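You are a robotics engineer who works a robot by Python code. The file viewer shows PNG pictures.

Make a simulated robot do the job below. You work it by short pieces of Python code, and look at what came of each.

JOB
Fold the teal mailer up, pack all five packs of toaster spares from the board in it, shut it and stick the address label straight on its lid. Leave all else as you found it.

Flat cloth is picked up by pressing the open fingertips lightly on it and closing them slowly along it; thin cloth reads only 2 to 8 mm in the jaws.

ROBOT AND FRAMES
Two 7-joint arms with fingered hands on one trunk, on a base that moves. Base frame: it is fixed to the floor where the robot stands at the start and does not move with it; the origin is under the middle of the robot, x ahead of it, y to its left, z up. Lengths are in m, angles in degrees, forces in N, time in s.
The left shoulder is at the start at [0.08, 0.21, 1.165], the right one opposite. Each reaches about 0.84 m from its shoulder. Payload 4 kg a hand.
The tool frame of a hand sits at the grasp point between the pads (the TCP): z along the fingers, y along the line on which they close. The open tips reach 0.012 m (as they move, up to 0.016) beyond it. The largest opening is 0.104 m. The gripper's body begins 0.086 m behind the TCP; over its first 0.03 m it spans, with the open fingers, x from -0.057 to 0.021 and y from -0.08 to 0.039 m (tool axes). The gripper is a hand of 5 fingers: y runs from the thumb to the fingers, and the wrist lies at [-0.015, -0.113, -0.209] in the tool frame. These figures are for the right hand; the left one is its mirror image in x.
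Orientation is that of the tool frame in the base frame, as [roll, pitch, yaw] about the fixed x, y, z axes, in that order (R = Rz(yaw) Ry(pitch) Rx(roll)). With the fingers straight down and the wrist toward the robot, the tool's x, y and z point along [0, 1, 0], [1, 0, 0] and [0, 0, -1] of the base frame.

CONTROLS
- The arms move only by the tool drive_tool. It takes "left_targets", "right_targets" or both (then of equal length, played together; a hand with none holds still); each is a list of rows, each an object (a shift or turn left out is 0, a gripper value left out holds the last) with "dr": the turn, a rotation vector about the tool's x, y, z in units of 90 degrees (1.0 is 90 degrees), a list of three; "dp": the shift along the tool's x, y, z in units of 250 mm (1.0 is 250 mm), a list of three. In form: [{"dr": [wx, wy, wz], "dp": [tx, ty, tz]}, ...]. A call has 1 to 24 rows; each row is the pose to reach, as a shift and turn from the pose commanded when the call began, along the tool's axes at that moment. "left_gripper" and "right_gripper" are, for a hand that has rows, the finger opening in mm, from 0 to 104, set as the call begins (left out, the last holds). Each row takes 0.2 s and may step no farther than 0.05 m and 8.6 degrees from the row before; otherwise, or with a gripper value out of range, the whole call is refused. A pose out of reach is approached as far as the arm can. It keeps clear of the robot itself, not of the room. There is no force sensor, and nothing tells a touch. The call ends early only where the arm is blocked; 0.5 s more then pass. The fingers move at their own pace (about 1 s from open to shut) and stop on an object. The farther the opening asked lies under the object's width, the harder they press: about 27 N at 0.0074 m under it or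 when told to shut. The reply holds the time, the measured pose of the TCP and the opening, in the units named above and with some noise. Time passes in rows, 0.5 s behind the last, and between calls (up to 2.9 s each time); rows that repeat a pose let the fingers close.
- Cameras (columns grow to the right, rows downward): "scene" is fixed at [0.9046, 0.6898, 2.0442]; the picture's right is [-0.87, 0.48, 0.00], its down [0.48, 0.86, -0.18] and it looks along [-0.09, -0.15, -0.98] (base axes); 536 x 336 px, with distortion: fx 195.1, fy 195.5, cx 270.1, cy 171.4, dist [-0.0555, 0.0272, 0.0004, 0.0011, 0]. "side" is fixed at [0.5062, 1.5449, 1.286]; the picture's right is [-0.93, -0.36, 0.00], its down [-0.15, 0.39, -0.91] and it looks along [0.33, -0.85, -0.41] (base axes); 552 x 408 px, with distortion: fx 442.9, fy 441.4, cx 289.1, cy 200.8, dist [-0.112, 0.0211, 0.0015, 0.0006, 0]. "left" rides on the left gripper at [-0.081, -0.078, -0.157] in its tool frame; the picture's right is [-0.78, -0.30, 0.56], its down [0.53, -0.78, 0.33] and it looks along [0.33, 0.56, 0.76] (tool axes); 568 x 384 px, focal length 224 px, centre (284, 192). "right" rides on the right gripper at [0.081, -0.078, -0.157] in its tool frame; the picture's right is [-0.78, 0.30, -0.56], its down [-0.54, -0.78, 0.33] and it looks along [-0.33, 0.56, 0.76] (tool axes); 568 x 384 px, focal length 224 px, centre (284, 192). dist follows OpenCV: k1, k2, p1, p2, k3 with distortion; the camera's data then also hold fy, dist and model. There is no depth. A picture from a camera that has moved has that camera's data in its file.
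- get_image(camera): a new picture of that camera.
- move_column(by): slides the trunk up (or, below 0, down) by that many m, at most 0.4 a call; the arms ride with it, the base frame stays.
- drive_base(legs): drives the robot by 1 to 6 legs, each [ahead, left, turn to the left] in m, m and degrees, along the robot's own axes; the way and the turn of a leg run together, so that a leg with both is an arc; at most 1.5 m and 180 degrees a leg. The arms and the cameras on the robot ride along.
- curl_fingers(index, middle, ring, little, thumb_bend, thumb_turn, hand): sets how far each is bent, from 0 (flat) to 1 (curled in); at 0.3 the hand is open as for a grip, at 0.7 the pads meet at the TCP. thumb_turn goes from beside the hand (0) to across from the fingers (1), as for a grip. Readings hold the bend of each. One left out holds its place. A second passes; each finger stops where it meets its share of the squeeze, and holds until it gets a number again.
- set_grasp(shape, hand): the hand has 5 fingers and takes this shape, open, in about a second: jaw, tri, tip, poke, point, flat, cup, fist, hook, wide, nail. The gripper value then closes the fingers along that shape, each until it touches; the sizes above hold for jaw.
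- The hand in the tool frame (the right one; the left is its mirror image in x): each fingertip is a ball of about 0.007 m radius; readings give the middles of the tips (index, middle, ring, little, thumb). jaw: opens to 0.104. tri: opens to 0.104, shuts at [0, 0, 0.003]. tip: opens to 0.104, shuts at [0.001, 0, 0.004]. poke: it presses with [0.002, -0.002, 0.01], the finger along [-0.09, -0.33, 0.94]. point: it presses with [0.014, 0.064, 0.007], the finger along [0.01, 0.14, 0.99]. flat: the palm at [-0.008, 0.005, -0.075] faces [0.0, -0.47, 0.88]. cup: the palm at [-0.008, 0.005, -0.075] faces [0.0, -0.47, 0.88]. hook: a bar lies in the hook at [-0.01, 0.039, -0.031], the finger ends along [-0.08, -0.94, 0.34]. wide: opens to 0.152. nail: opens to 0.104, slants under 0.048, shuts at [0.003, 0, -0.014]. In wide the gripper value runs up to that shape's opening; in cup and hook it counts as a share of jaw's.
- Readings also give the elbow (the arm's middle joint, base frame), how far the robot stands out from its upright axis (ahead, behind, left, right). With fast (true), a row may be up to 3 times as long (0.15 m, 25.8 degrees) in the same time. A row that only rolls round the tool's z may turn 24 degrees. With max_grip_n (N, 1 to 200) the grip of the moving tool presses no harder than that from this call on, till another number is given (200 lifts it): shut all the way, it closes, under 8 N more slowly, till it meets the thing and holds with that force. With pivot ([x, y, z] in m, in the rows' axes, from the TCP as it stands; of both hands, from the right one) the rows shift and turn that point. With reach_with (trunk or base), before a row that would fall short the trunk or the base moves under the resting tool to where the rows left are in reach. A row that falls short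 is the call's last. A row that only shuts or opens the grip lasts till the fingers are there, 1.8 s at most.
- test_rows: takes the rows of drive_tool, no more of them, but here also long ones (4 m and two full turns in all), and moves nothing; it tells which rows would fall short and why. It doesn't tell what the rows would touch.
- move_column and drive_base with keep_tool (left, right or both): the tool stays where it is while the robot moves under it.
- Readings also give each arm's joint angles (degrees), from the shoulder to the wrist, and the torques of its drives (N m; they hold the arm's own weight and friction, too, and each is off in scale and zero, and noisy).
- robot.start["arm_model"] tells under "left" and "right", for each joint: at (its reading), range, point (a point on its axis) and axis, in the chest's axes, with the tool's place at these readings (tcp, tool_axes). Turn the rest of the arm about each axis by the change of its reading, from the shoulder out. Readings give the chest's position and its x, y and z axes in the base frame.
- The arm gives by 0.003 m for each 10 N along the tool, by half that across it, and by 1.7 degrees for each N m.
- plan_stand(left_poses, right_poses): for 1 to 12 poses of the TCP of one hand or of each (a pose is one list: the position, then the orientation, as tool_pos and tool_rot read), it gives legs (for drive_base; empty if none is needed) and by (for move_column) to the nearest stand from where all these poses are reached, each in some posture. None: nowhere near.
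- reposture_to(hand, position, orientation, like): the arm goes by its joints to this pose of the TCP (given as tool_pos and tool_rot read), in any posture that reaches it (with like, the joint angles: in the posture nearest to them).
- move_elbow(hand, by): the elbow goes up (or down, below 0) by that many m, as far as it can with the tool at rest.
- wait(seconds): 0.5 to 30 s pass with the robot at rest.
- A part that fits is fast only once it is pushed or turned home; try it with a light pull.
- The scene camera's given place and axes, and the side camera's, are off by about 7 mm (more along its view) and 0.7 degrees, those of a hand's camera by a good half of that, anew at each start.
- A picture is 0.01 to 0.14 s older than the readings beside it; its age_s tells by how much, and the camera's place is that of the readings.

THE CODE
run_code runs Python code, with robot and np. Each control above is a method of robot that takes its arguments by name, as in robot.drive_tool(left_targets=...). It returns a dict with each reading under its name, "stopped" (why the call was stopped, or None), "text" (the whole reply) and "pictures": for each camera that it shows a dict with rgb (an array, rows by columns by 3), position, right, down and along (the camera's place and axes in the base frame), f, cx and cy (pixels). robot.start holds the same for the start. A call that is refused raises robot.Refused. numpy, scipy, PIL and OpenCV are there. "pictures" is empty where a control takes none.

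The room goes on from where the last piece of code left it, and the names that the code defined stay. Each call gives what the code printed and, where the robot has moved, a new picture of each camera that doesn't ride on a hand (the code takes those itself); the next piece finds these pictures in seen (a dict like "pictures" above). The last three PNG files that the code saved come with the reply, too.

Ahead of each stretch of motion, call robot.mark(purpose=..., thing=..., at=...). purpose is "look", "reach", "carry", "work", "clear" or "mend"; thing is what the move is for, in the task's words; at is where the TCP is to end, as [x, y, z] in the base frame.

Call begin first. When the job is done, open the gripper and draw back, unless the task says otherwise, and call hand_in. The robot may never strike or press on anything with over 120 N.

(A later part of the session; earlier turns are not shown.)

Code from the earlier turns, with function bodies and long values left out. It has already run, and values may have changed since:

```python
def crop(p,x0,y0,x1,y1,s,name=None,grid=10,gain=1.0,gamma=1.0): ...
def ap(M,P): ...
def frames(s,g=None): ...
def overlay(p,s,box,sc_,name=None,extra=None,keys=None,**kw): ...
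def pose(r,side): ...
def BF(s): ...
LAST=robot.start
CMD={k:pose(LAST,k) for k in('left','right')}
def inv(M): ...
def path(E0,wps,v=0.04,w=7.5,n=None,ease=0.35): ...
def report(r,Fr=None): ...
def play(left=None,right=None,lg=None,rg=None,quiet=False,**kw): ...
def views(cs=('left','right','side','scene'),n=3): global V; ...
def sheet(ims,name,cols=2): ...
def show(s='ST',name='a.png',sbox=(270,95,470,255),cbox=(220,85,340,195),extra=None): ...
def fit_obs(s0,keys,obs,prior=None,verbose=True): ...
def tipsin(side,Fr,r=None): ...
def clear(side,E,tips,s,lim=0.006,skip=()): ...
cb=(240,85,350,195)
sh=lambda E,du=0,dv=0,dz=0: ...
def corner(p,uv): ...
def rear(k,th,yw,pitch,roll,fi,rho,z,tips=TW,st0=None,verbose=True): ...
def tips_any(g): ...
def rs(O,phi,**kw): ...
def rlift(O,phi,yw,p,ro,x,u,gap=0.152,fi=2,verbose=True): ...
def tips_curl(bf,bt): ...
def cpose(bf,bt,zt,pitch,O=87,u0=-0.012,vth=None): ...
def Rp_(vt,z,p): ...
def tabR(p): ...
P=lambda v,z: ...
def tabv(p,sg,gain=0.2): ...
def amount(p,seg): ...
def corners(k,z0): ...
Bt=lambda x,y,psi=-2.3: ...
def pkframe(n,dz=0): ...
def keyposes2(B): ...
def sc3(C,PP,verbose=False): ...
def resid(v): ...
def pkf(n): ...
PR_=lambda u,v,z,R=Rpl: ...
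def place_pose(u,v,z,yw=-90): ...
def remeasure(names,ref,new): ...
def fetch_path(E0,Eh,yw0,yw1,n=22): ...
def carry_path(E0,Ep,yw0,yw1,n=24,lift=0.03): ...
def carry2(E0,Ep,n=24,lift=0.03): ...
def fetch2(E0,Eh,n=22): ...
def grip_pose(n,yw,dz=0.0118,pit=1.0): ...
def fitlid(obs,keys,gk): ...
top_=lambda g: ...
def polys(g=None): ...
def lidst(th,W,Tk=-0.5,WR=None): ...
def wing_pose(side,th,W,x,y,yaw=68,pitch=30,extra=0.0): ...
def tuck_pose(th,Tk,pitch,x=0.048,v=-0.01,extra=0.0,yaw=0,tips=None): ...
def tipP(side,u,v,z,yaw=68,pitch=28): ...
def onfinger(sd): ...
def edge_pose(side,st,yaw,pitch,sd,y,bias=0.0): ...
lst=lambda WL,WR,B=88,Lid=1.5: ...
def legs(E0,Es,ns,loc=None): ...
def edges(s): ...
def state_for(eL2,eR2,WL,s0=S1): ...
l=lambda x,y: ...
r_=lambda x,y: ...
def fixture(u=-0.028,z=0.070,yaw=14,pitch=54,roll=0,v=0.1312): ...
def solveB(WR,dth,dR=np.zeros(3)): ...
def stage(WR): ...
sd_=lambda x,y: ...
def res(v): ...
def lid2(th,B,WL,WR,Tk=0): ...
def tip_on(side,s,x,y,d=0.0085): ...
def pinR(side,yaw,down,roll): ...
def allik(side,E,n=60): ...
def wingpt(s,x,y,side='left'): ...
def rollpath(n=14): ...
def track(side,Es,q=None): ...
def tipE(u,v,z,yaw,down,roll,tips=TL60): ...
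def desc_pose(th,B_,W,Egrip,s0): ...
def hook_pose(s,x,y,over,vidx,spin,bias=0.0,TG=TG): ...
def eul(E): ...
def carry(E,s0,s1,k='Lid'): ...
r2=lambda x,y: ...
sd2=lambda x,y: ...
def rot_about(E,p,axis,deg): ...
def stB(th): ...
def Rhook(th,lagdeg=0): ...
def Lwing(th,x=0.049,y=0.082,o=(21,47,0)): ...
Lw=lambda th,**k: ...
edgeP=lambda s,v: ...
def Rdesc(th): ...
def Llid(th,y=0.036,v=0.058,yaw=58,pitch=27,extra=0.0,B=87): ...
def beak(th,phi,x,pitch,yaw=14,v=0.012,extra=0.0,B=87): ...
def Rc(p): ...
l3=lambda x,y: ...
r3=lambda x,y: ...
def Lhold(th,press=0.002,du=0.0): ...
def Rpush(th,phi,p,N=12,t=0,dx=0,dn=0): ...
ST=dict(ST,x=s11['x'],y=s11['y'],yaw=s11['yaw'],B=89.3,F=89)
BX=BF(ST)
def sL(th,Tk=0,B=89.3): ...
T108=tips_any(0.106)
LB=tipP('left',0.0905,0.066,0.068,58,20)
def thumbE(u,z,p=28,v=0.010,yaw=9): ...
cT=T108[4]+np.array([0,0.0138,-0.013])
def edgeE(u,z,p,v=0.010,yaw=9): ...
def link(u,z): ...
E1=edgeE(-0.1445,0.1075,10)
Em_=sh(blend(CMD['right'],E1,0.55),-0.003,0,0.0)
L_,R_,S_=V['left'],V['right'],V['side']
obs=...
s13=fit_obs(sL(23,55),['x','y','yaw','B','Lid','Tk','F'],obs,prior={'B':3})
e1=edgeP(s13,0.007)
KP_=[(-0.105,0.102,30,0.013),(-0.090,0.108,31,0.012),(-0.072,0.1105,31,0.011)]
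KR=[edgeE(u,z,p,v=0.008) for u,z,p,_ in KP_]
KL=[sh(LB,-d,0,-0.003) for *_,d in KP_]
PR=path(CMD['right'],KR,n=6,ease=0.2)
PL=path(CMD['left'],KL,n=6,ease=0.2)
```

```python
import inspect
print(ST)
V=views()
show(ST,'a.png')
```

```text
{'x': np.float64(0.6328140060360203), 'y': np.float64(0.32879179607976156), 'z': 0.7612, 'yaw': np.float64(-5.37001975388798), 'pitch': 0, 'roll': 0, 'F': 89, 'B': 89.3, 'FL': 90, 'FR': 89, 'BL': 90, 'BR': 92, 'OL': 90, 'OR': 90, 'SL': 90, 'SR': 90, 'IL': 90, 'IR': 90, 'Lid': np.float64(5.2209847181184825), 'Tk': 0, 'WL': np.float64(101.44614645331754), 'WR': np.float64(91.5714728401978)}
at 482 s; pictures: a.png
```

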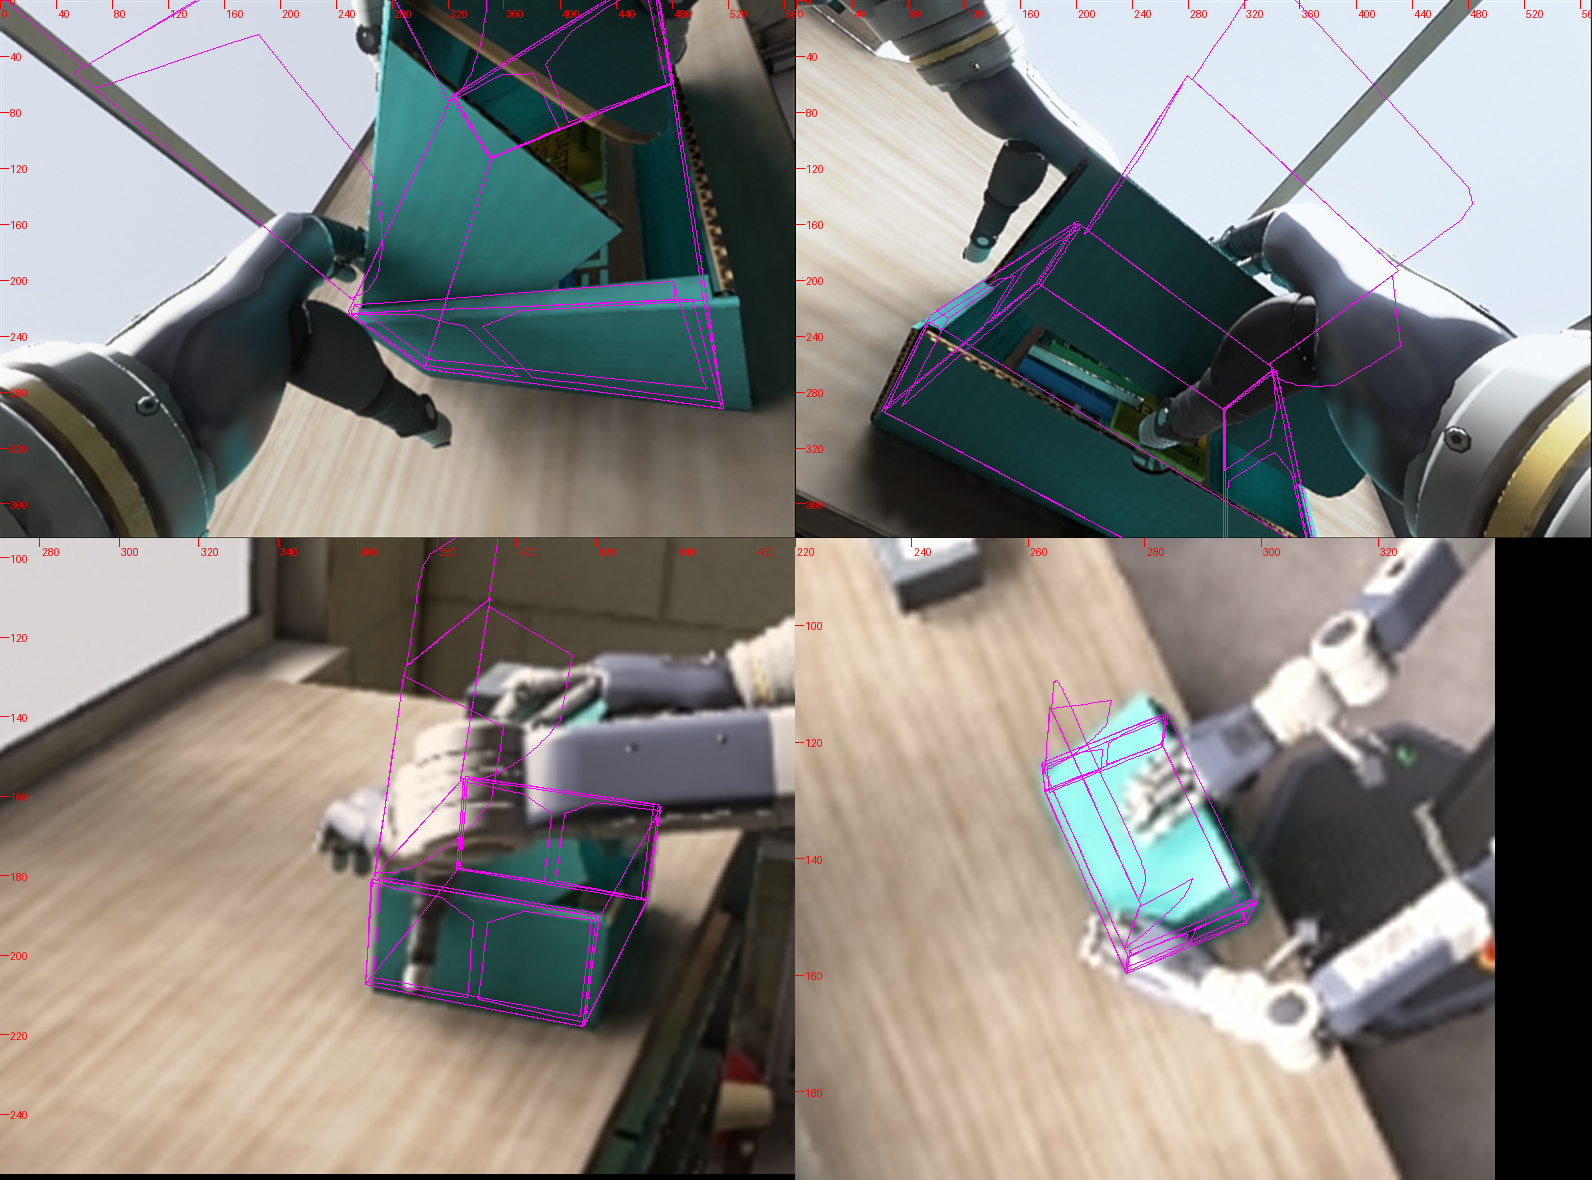

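```python
print(polys().keys())
for k in ['Lid','Tk','F','B','OL','OR']:
    print(k, np.round(np.array(polys()[k]),4).tolist())
print(np.round(BX,4))
print(sL(38,103))
import dis
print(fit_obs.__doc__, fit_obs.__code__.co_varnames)
s=dict(ST); s.update(sL(38,103)) 
a=overlay(V['left'],sL(38,103),(170,0,568,384),2.4)
b=overlay(V['right'],sL(38,103),(40,50,468,384),2.4)
crop(V['left'],170,0,568,384,3,'a.png',grid=20,gain=1.5)
crop(V['right'],30,90,430,384,3.5,'b.png',grid=20,gain=2.0)
sheet([a,b],'c.png')
```

```text
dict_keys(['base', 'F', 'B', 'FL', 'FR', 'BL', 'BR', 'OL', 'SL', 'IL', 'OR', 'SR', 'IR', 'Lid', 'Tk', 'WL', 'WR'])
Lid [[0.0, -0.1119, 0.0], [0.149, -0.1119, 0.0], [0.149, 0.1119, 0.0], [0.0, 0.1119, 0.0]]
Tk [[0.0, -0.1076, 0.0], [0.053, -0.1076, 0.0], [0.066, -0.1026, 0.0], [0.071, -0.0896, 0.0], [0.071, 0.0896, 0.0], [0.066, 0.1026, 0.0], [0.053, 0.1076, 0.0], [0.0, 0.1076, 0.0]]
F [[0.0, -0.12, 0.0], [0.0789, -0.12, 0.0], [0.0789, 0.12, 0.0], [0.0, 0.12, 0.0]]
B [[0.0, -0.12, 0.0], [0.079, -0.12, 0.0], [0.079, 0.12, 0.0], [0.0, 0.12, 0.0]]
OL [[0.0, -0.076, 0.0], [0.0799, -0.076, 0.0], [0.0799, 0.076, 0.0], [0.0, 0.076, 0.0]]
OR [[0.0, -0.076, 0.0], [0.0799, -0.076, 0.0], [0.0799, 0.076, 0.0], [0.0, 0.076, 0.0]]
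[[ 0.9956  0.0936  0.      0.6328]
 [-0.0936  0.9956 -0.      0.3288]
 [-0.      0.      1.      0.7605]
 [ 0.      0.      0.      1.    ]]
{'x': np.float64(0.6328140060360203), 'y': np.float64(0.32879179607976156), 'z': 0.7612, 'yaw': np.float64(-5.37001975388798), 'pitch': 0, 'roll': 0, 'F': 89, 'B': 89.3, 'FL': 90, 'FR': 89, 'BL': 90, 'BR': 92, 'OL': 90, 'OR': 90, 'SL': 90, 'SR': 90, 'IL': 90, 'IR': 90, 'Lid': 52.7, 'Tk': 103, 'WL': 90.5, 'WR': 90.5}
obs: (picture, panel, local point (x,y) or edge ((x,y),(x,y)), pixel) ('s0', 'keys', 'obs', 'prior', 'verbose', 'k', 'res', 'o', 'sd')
at 482 s; pictures: a.png, b.png, c.png
```

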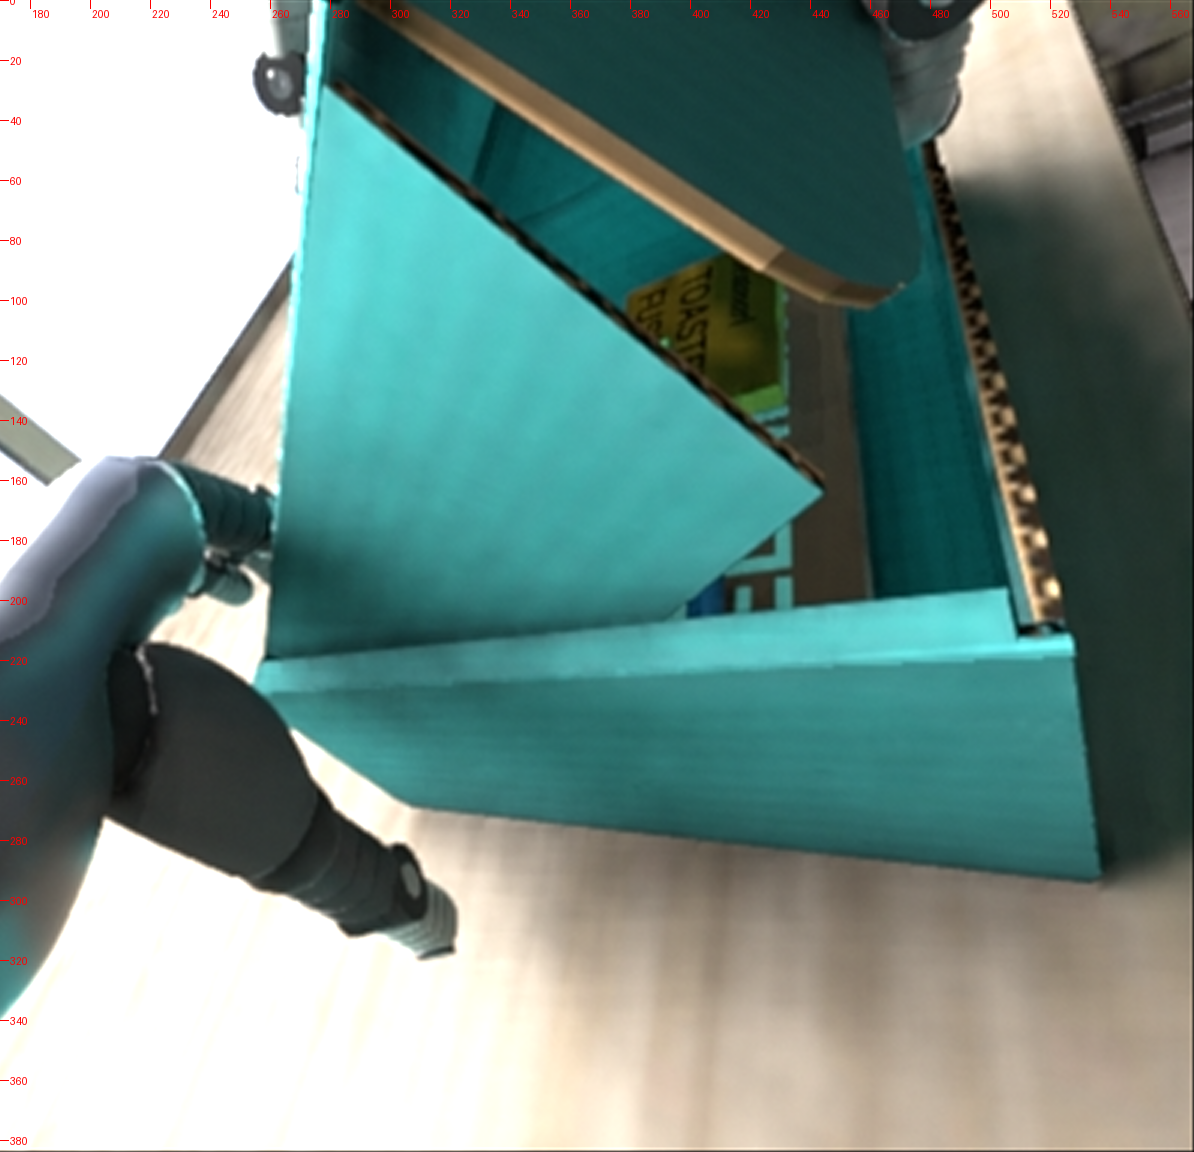

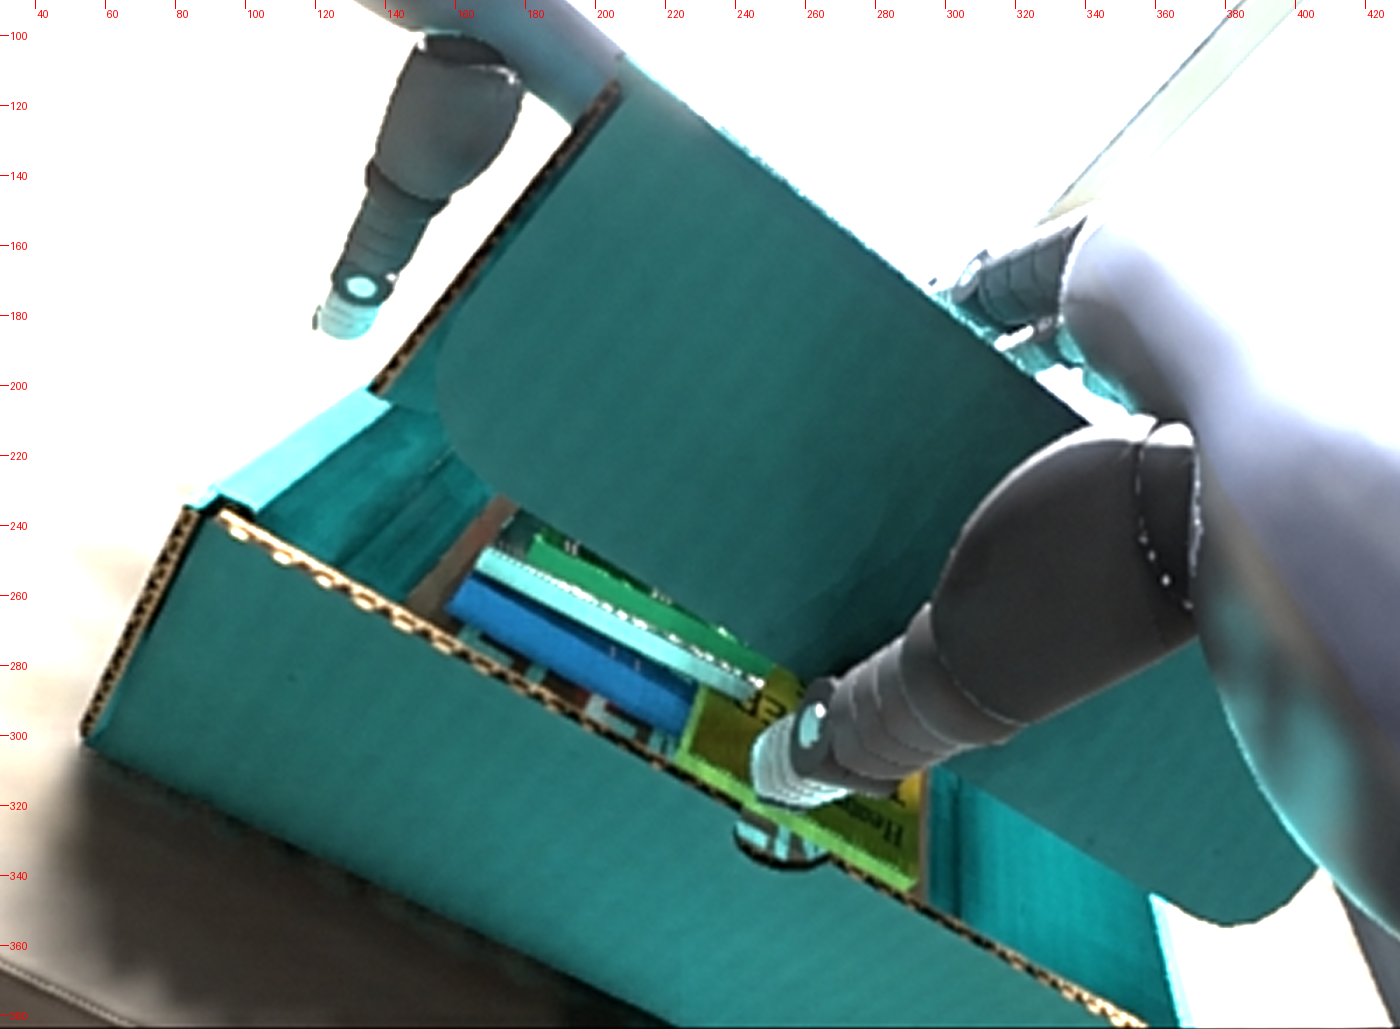

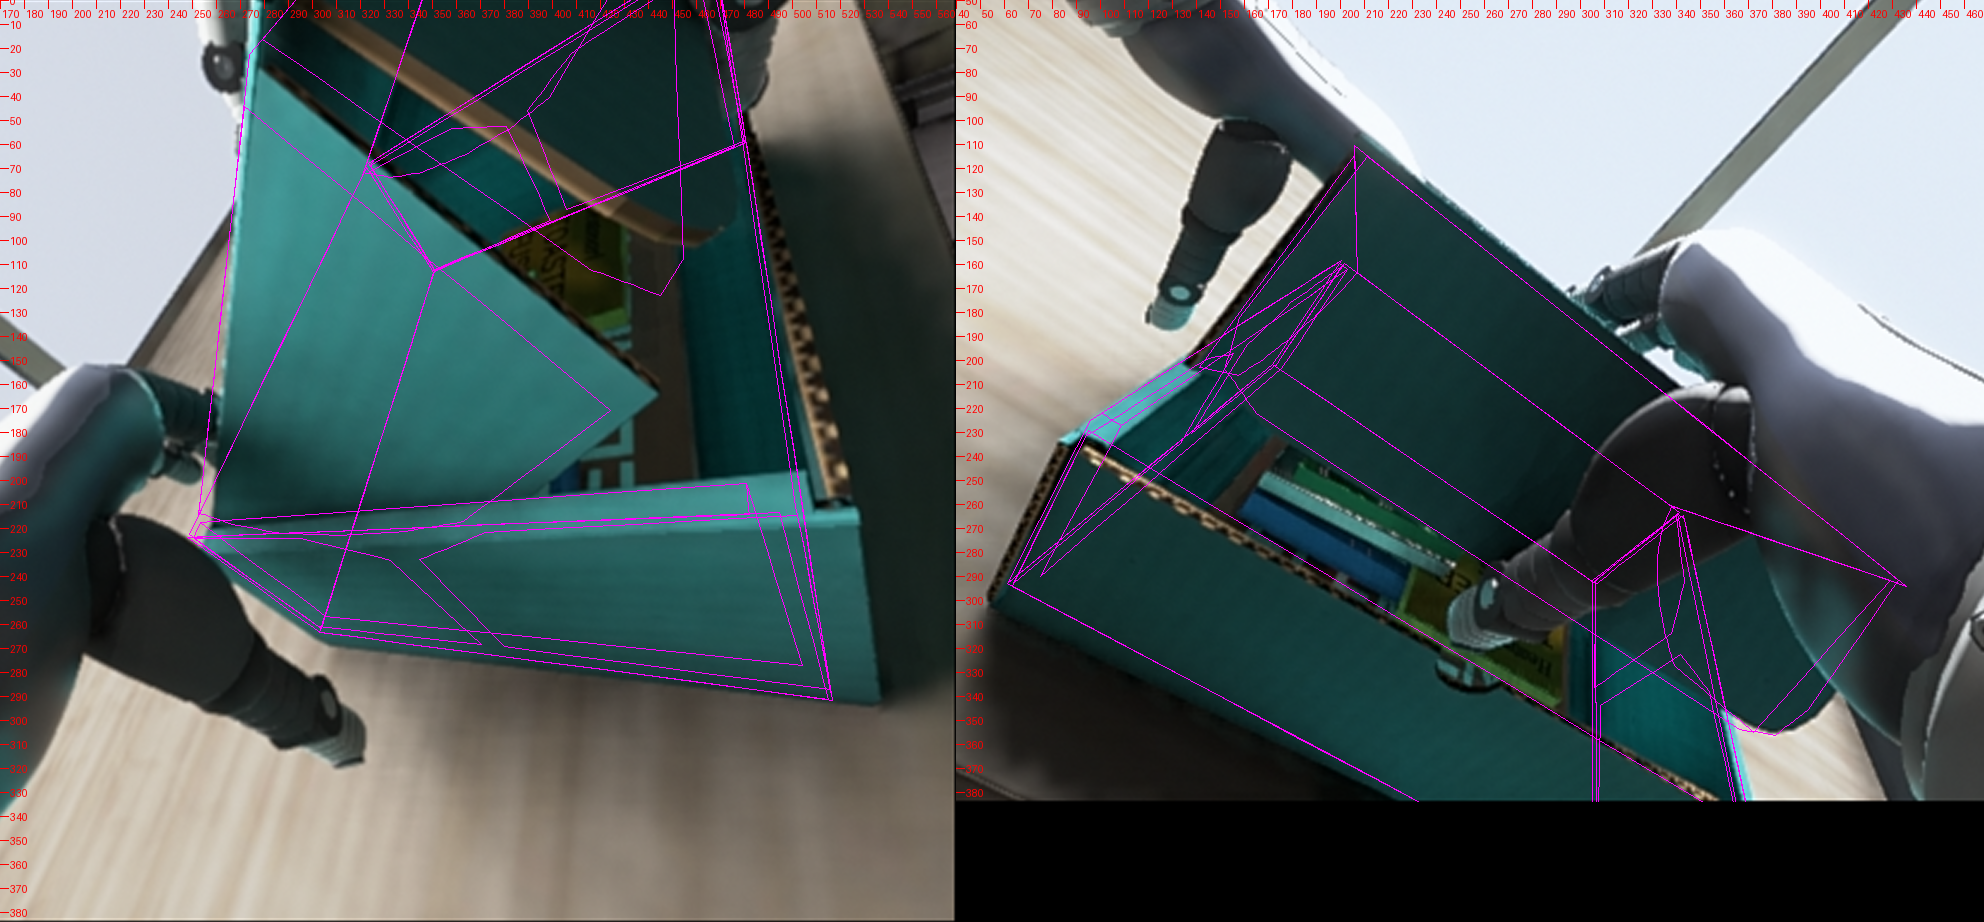

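```python
s0=sL(38,103)
Fr=frames(s0)
for k in ['OL','F','B','Lid','Tk','WL','WR','SL','OR']:
    P=np.array(polys()[k])
    print(k,[ (np.round(p[:2],4).tolist(), np.round(ap(inv(BX)@Fr[k],p),4).tolist()) for p in P])
```

```text
OL [([0.0, -0.076], [[0.076, 0.1217, 0.0007]]), ([0.0799, -0.076], [[0.076, 0.1217, 0.0806]]), ([0.0799, 0.076], [[-0.076, 0.1217, 0.0806]]), ([0.0, 0.076], [[-0.076, 0.1217, 0.0007]])]
F [([0.0, -0.12], [[-0.0765, 0.12, 0.0007]]), ([0.0789, -0.12], [[-0.0779, 0.12, 0.0796]]), ([0.0789, 0.12], [[-0.0779, -0.12, 0.0796]]), ([0.0, 0.12], [[-0.0765, -0.12, 0.0007]])]
B [([0.0, -0.12], [[0.0765, -0.12, 0.0007]]), ([0.079, -0.12], [[0.0775, -0.12, 0.0797]]), ([0.079, 0.12], [[0.0775, 0.12, 0.0797]]), ([0.0, 0.12], [[0.0765, 0.12, 0.0007]])]
Lid [([0.0, -0.1119], [[0.0775, -0.1119, 0.0797]]), ([0.149, -0.1119], [[-0.0399, -0.1119, 0.1714]]), ([0.149, 0.1119], [[-0.0399, 0.1119, 0.1714]]), ([0.0, 0.1119], [[0.0775, 0.1119, 0.0797]])]
Tk [([0.0, -0.1076], [[-0.0399, -0.1076, 0.1714]]), ([0.053, -0.1076], [[-0.0623, -0.1076, 0.1234]]), ([0.066, -0.1026], [[-0.0678, -0.1026, 0.1116]]), ([0.071, -0.0896], [[-0.07, -0.0896, 0.1071]]), ([0.071, 0.0896], [[-0.07, 0.0896, 0.1071]]), ([0.066, 0.1026], [[-0.0678, 0.1026, 0.1116]]), ([0.053, 0.1076], [[-0.0623, 0.1076, 0.1234]]), ([0.0, 0.1076], [[-0.0399, 0.1076, 0.1714]])]
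WL [([0.0, -0.002], [[0.0759, 0.1119, 0.0809]]), ([0.015, -0.005], [[0.0643, 0.1117, 0.071]]), ([0.03, -0.014], [[0.048, 0.1116, 0.0647]]), ([0.047, -0.031], [[0.0241, 0.1115, 0.0617]]), ([0.06, -0.049], [[0.0019, 0.1113, 0.0626]]), ([0.069, -0.066], [[-0.017, 0.1113, 0.066]]), ([0.069, -0.118], [[-0.058, 0.1113, 0.098]]), ([0.0, -0.143], [[-0.0352, 0.1119, 0.1677]])]
WR [([0.0, 0.002], [[0.0759, -0.1119, 0.0809]]), ([0.015, 0.005], [[0.0643, -0.1117, 0.071]]), ([0.03, 0.014], [[0.048, -0.1116, 0.0647]]), ([0.047, 0.031], [[0.0241, -0.1115, 0.0617]]), ([0.06, 0.049], [[0.0019, -0.1113, 0.0626]]), ([0.069, 0.066], [[-0.017, -0.1113, 0.066]]), ([0.069, 0.118], [[-0.058, -0.1113, 0.098]]), ([0.0, 0.143], [[-0.0352, -0.1119, 0.1677]])]
SL [([0.0, -0.0726], [[0.0726, 0.1217, 0.0806]]), ([0.0058, -0.0726], [[0.0726, 0.1159, 0.0806]]), ([0.0058, 0.0726], [[-0.0726, 0.1159, 0.0806]]), ([0.0, 0.0726], [[-0.0726, 0.1217, 0.0806]])]
OR [([0.0, -0.076], [[-0.076, -0.1217, 0.0007]]), ([0.0799, -0.076], [[-0.076, -0.1217, 0.0806]]), ([0.0799, 0.076], [[0.076, -0.1217, 0.0806]]), ([0.0, 0.076], [[0.076, -0.1217, 0.0007]])]
at 482 s; pictures: none, as the robot has not moved
```

```python
la=lambda x,y:(170+x/3-0.5+0.17,y/3-0.5+0.17)
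rb=lambda x,y:(30+x/3.5-0.36,90+y/3.5-0.36)
Lp,Rp=V['left'],V['right']
obs=[(Lp,'OL',(0,0.076),la(1098,880)),(Lp,'OL',(0,-0.076),la(415,806)),(Lp,'OL',(0.0799,0.076),la(1073,645)),(Lp,'OL',(0.0799,-0.076),la(256,688)),
 (Lp,'F',((0.0789,-0.12),(0.0789,0.12)),la(1045,605)),(Lp,'F',((0.0789,-0.12),(0.0789,0.12)),la(935,170)),
 (Rp,'OL',(0,0.076),rb(85,742)),(Rp,'OL',(0.0799,0.076),rb(192,506)),
 (Rp,'F',((0.0789,-0.12),(0.0789,0.12)),rb(240,525)),(Rp,'F',((0.0789,-0.12),(0.0789,0.12)),rb(1120,1018)),(Rp,'F',((0.0789,-0.12),(0.0789,0.12)),rb(660,765)),
 (Rp,'F',((0,-0.12),(0,0.12)),rb(660,1020)),
 (Rp,'Lid',(0.149,0.1119),rb(622,62)),(Lp,'WL',(0.069,-0.118),la(823,488)),(Lp,'WL',(0,-0.143),la(328,88)),
 (Lp,'Tk',((0,0.1076),(0.053,0.1076)),la(400,35)),(Lp,'Tk',(0.053,0.1076),la(770,262)),(Lp,'Tk',(0.066,0.1026),la(850,300)),(Lp,'Tk',(0.071,0.0896),la(912,280)),
 (Rp,'Tk',((0.071,-0.0896),(0.071,0.0896)),rb(600,565)),(Rp,'Tk',((0.071,-0.0896),(0.071,0.0896)),rb(1050,835)),
]
s1=fit_obs(s0,['x','y','yaw','Lid','Tk','B','F','WL'],obs,prior={'B':3})
print(s1)
a=overlay(V['left'],s1,(170,0,568,384),2.4)
b=overlay(V['right'],s1,(40,50,468,384),2.4)
sheet([a,b],'c.png')
```

```text
x 0.6287(0.0005) y 0.3307(0.0004) yaw -3.606(0.2) Lid 52.27(0.5) Tk 102.2(0.5) B 88.4(0.4) F 91.36(0.4) WL 90.4(0.6) | res [ 1.3 -0.3  0.7 -0.3 -0.7 -4.5 -3.  -1.2 -0.2 -0.4 -1.8  0.6  1.2 -0.9
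  0.3 -0.2  0.9 -0.5 -2.6 -0.1 -3.9  0.  -3.7 -1.1  0.8  8.   8.7 12.1
  7.4 -1.1 -0.8 -2.5 -0.6]
{'x': np.float64(0.6286993921990497), 'y': np.float64(0.3307004884770442), 'z': 0.7612, 'yaw': np.float64(-3.606259413913645), 'pitch': 0, 'roll': 0, 'F': np.float64(91.35639706808652), 'B': np.float64(88.40088437058563), 'FL': 90, 'FR': 89, 'BL': 90, 'BR': 92, 'OL': 90, 'OR': 90, 'SL': 90, 'SR': 90, 'IL': 90, 'IR': 90, 'Lid': np.float64(52.27319245618933), 'Tk': np.float64(102.23028942007332), 'WL': np.float64(90.39664602087498), 'WR': 90.5}
at 482 s; pictures: c.png
```

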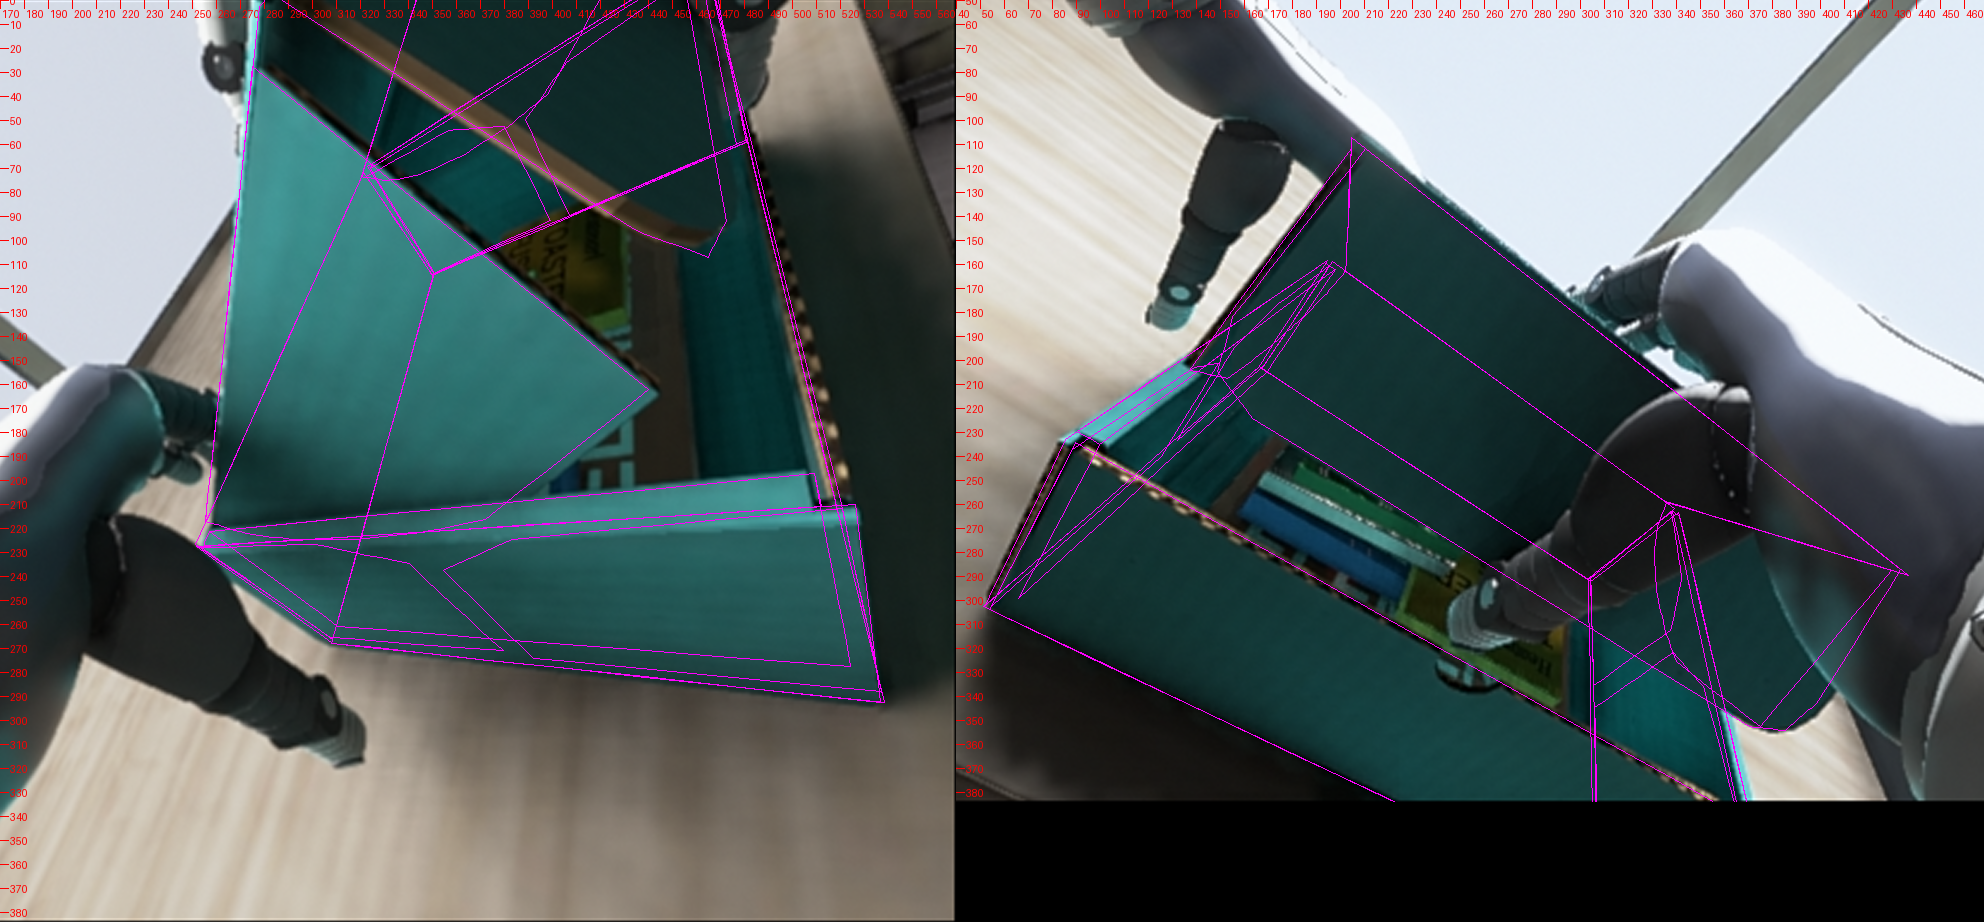

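```python
ST.update(x=0.6287,y=0.3307,yaw=-3.6,F=91,B=88.6)
BX=BF(ST); RB=BX[:3,:3].copy()
r=LAST if isinstance(LAST,dict) else None
print(type(LAST), list(LAST.keys())[:40])
report(LAST,BX)
for s_ in ['left','right']:
    print(s_,np.round(tipsin(s_,BX),4).tolist())
    print('cmd',np.round((inv(BX)@CMD[s_])[:3,3],4), np.round((inv(BX)@CMD[s_])[:3,:3],3).tolist())
print(np.round(inv(BX)@thumbE(-0.078,0.093,31),4))
print(np.round(T108,4))
print(sL(39,102,88.6))
print(np.round(edgeP(sL(39,102,88.6),0),4))
```

```text
<class 'dict'> ['stopped', 'text', 'time_s', 'left_tool_pos', 'left_tool_rot', 'left_finger_gap', 'left_shape', 'left_bend', 'left_fingertips', 'left_joint angles', 'left_joint torques', 'left_elbow', 'right_tool_pos', 'right_tool_rot', 'right_finger_gap', 'right_shape', 'right_bend', 'right_fingertips', 'right_joint angles', 'right_joint torques', 'right_elbow', "left joints allow a turn about the tool's z of", "right joints allow a turn about the tool's z of", 'trunk travel left (down, up)', 'robot x, y, heading', 'stands out', 'chest position', 'chest axes', 'pictures']
left pos [0.0641 0.1129 0.0543] lag mm [ 1.7 -0.8  6.7] deg 0.9 gap 0.1012 q [-3, 18, 18, 62, 54, -65, -87] tq [-0.57, 3.61, 0.03, 2.87, -0.95, -0.71, -0.4]
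right pos [-0.0239  0.0151  0.1254] lag mm [-2.3  0.8  0.3] deg 0.3 gap 0.0983 q [13, -12, -45, 95, 129, 27, -133] tq [0.33, 3.36, 0.46, 9.14, -0.82, -1.28, 0.09]
t 481.9 stopped None
left [[0.0847, 0.0665, 0.0682], [0.1024, 0.0707, 0.0711], [0.1162, 0.0795, 0.074], [0.1244, 0.095, 0.0917], [0.0349, 0.1604, 0.0316]]
cmd [0.0625 0.1137 0.0476] [[0.864, 0.473, 0.172], [0.503, -0.812, -0.296], [0.0, 0.342, -0.94]]
right [[0.0255, 0.0277, 0.1504], [0.0302, 0.0113, 0.1537], [0.031, -0.0058, 0.1578], [0.0202, -0.0231, 0.171], [-0.0736, 0.0101, 0.093]]
cmd [-0.0216  0.0143  0.1251] [[-0.126, 0.85, 0.511], [0.992, 0.108, 0.065], [0.0, 0.515, -0.857]]
[[-0.1564  0.8466  0.5087 -0.0272]
 [ 0.9877  0.1341  0.0806  0.018 ]
 [ 0.      0.515  -0.8572  0.1258]
 [ 0.      0.      0.      1.    ]]
[[ 0.006   0.0599  0.0026]
 [-0.011   0.06    0.0036]
 [-0.028   0.0609 -0.0003]
 [-0.0431  0.0577 -0.0193]
 [ 0.0001 -0.061   0.0016]]
{'x': 0.6287, 'y': 0.3307, 'z': 0.7612, 'yaw': -3.6, 'pitch': 0, 'roll': 0, 'F': 91, 'B': 88.6, 'FL': 90, 'FR': 89, 'BL': 90, 'BR': 92, 'OL': 90, 'OR': 90, 'SL': 90, 'SR': 90, 'IL': 90, 'IR': 90, 'Lid': 52.400000000000006, 'Tk': 102, 'WL': 90.5, 'WR': 90.5}
[0.5584 0.3351 0.8711]
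at 482 s; pictures: none, as the robot has not moved
```

```python
for k in ['right_bend','right_fingertips','right_shape','right_finger_gap','left_bend','left_fingertips']: print(k,LAST[k])
Et=pose(LAST,'right') if pose.__code__.co_argcount>=2 else None
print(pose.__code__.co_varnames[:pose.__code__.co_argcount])
print(np.round(ap(inv(Et)@BX,tipsin('right',BX)),4))
```

```text
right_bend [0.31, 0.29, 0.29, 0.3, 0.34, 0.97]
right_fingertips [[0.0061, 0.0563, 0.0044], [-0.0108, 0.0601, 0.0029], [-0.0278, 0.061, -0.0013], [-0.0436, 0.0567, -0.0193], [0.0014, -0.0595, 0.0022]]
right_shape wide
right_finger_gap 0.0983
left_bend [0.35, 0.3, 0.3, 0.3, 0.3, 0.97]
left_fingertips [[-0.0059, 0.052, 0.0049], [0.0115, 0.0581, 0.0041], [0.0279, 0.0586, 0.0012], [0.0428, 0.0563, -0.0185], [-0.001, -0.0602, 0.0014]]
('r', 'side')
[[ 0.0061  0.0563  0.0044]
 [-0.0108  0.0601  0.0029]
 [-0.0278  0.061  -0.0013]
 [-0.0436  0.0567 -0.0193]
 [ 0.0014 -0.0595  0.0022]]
at 482 s; pictures: none, as the robot has not moved
```

```python
E0=CMD['right']
E1=sh(E0,-0.028,0,0.018)
Es=path(E0,[E1],n=5)
robot.mark(purpose='work',thing='mailer lid tuck',at=[float(x) for x in E1[:3,3]])
r=play(right=Es)
V=views()
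report(LAST,BX)
print(np.round(tipsin('right',BX),4).tolist())
def two(s=None,name='a.png'):
    if s is None:
        a=crop(V['left'],170,0,568,384,2.4,grid=20,gain=1.4); b=crop(V['right'],40,50,468,384,2.4,grid=20,gain=1.8)
    else:
        a=overlay(V['left'],s,(170,0,568,384),2.4); b=overlay(V['right'],s,(40,50,468,384),2.4)
    sheet([a,b],name)
two(None,'a.png'); two(sL(36,84,88.6),'b.png')
```

```text
reply: ["right joints allow a turn about the tool's z of: [50.0, -10.0]"]
left pos [0.0658 0.1125 0.0524] lag mm [ 3.3 -1.2  4.8] deg 0.7 gap 0.1022 q [-3, 18, 18, 62, 54, -65, -87] tq [-0.49, 3.99, 0.1, 2.58, -0.84, -0.74, -0.3]
right pos [-0.0503  0.0126  0.144 ] lag mm [-0.7 -1.8  0.9] deg 0.2 gap 0.0978 q [13, -18, -43, 102, 129, 26, -138] tq [-0.35, 1.43, -0.56, 8.46, -0.54, -1.6, 0.19]
t 483.5 stopped None
left pos [0.0658 0.1125 0.0524] lag mm [ 3.3 -1.2  4.8] deg 0.7 gap 0.1022 q [-3, 18, 18, 62, 54, -65, -87] tq [-0.49, 3.99, 0.1, 2.58, -0.84, -0.74, -0.3]
right pos [-0.0503  0.0126  0.144 ] lag mm [-0.7 -1.8  0.9] deg 0.2 gap 0.0978 q [13, -18, -43, 102, 129, 26, -138] tq [-0.35, 1.43, -0.56, 8.46, -0.54, -1.6, 0.19]
t 483.5 stopped None
[[0.0002, 0.0253, 0.1712], [0.0037, 0.0087, 0.1724], [0.0045, -0.0083, 0.1765], [-0.0063, -0.0256, 0.1898], [-0.1001, 0.0047, 0.1134]]
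at 484 s; pictures: scene, side, a.png, b.png
```

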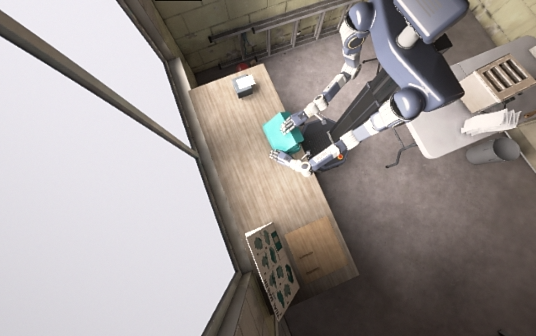

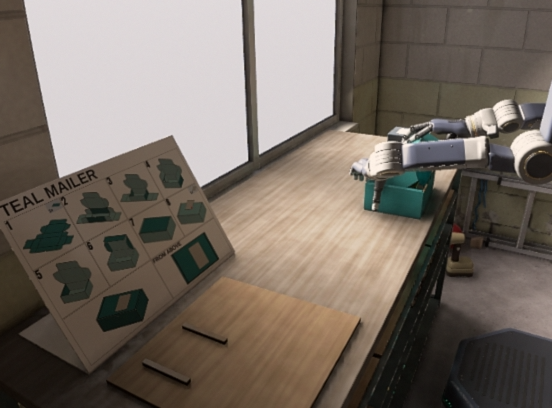

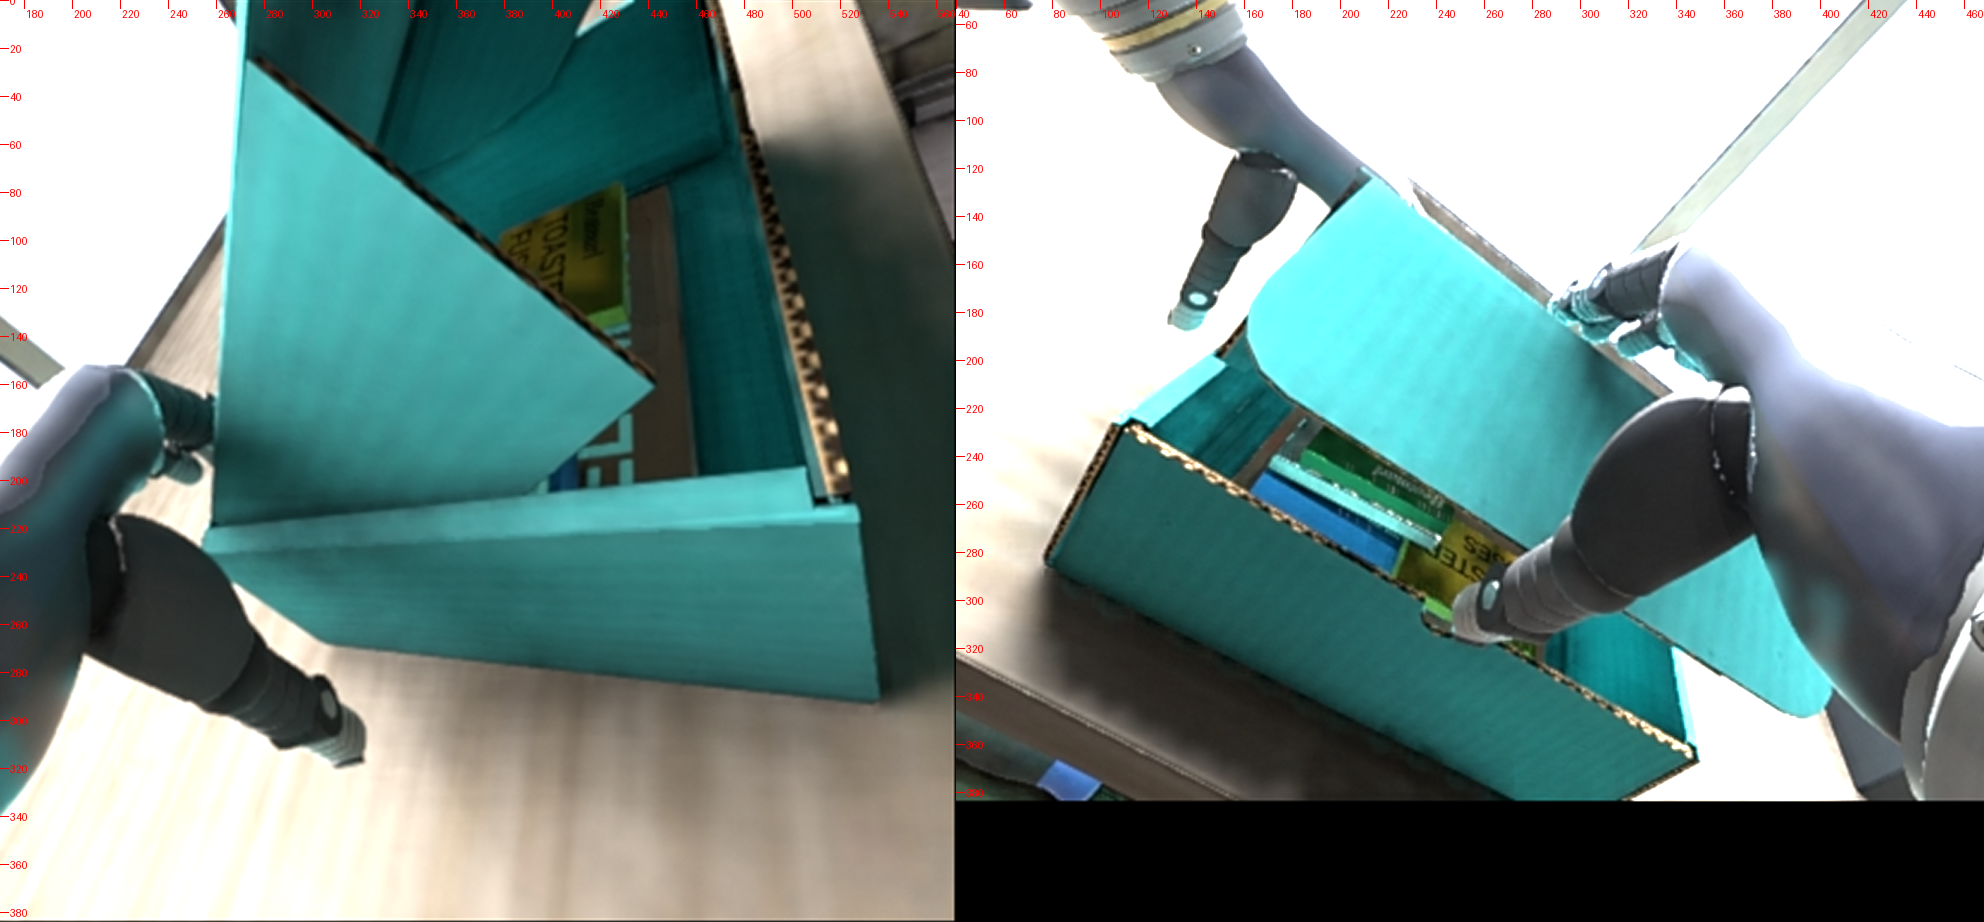

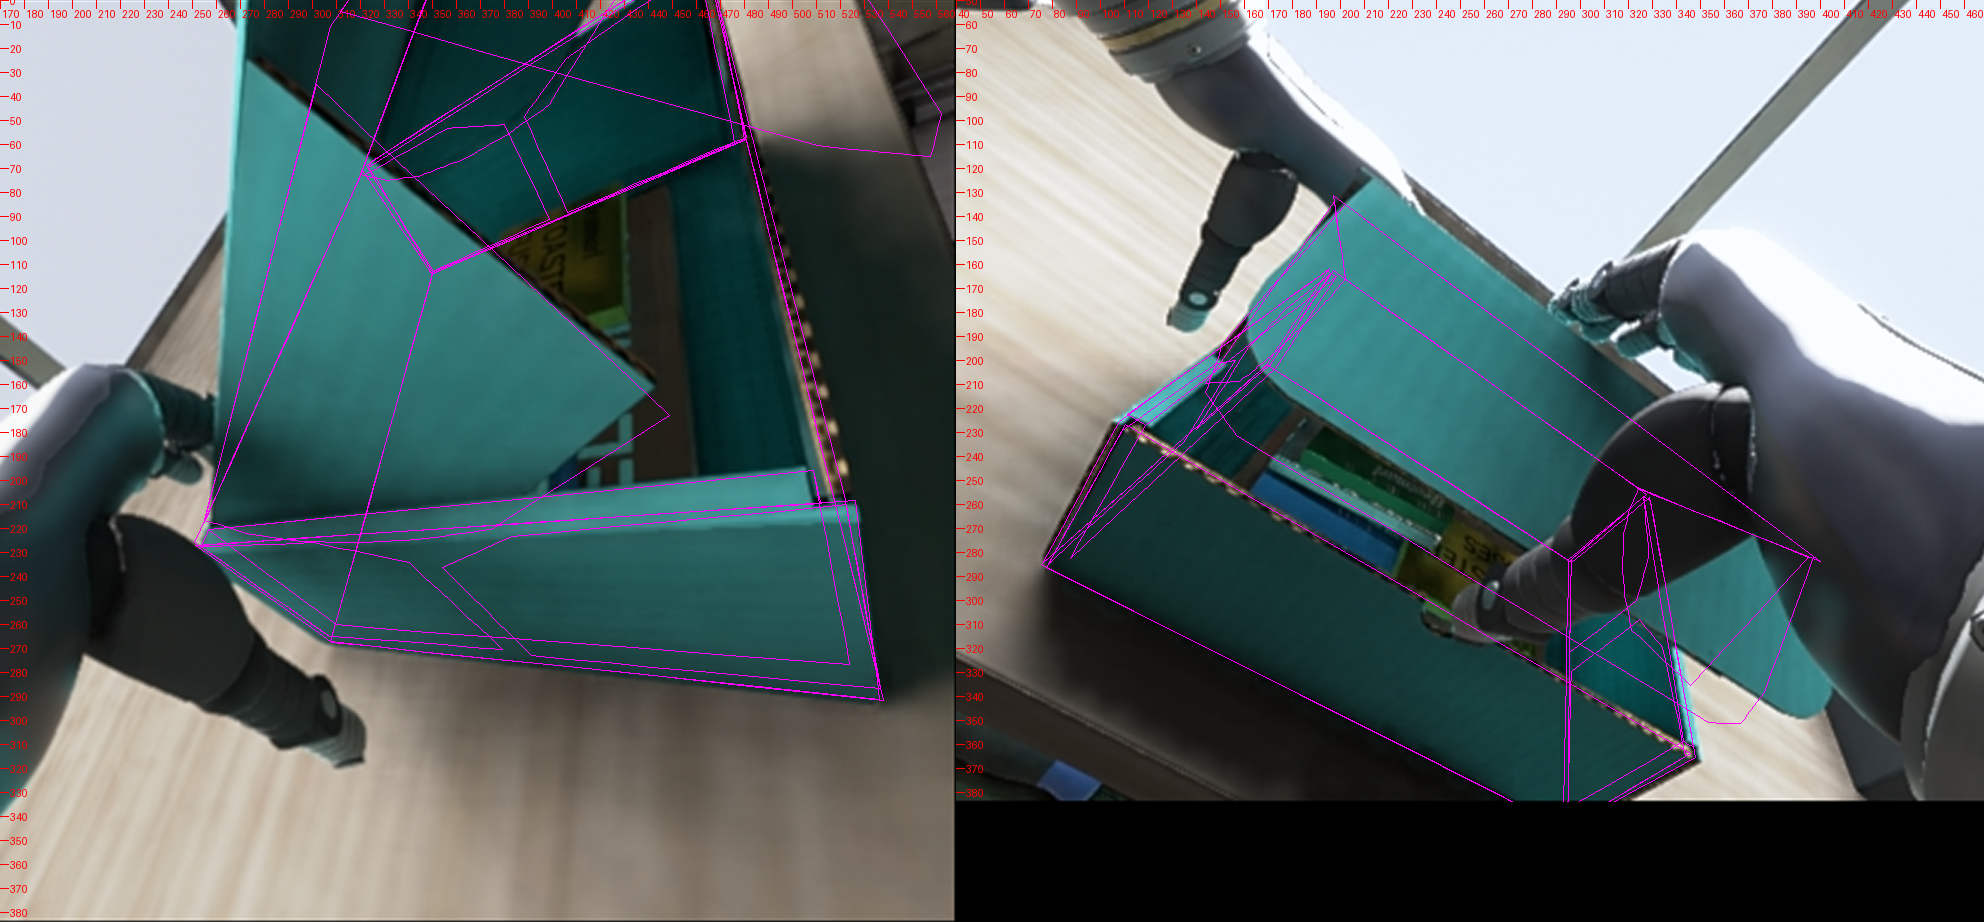

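```python
def L2(x,y): return (170+x/2.4-0.29,y/2.4-0.29)
def R2(x,y): return (40+(x-955)/2.4-0.29,50+y/2.4-0.29)
Lp,Rp=V['left'],V['right']
obs=[(Lp,'WL',(0.069,-0.118),L2(655,383)),(Lp,'WL',(0,-0.143),L2(250,58)),
 (Rp,'Lid',(0.149,0.1119),R2(1362,170)),(Rp,'Lid',((0.149,0.1119),(0.149,-0.1119)),R2(1660,395)),
 (Rp,'Tk',((0.071,-0.0896),(0.071,0.0896)),R2(1330,415)),(Rp,'Tk',((0.071,-0.0896),(0.071,0.0896)),R2(1720,675)),(Rp,'Tk',((0.071,-0.0896),(0.071,0.0896)),R2(1510,535)),
 (Rp,'Tk',((0,0.1076),(0.053,0.1076)),R2(1300,247))]
s2=fit_obs(sL(39,80,88.6),['Lid','Tk'],obs)
print(180-s2['B']-s2['Lid'], np.round(ap(inv(BX),edgeP(s2,0.005)),4))
Er=pose(LAST,'right'); tr=np.array(LAST['right_fingertips'])
print(clear('right',Er,tr,s2,lim=0.02))
crop(V['right'],200,150,420,370,5,'a.png',grid=20,gain=1.3)
overlay(V['right'],s2,(40,50,468,384),3,'b.png')
```

```text
Lid 51.81(0.2) Tk 62.43(1) | res [-2.8  0.2 -1.4  0.3 -4.1  1.7 -5.1  1.3 -1.3  0.  -2.2]
39.58613559774771 [[-0.1022  0.005   0.148 ]]
Tk/thumb:-2 Lid/indexT:12 Lid/index2:13 Lid/middleT:15 Tk/index2:16 Lid/ringT:19 Lid/middle2:19
at 484 s; pictures: a.png, b.png
```

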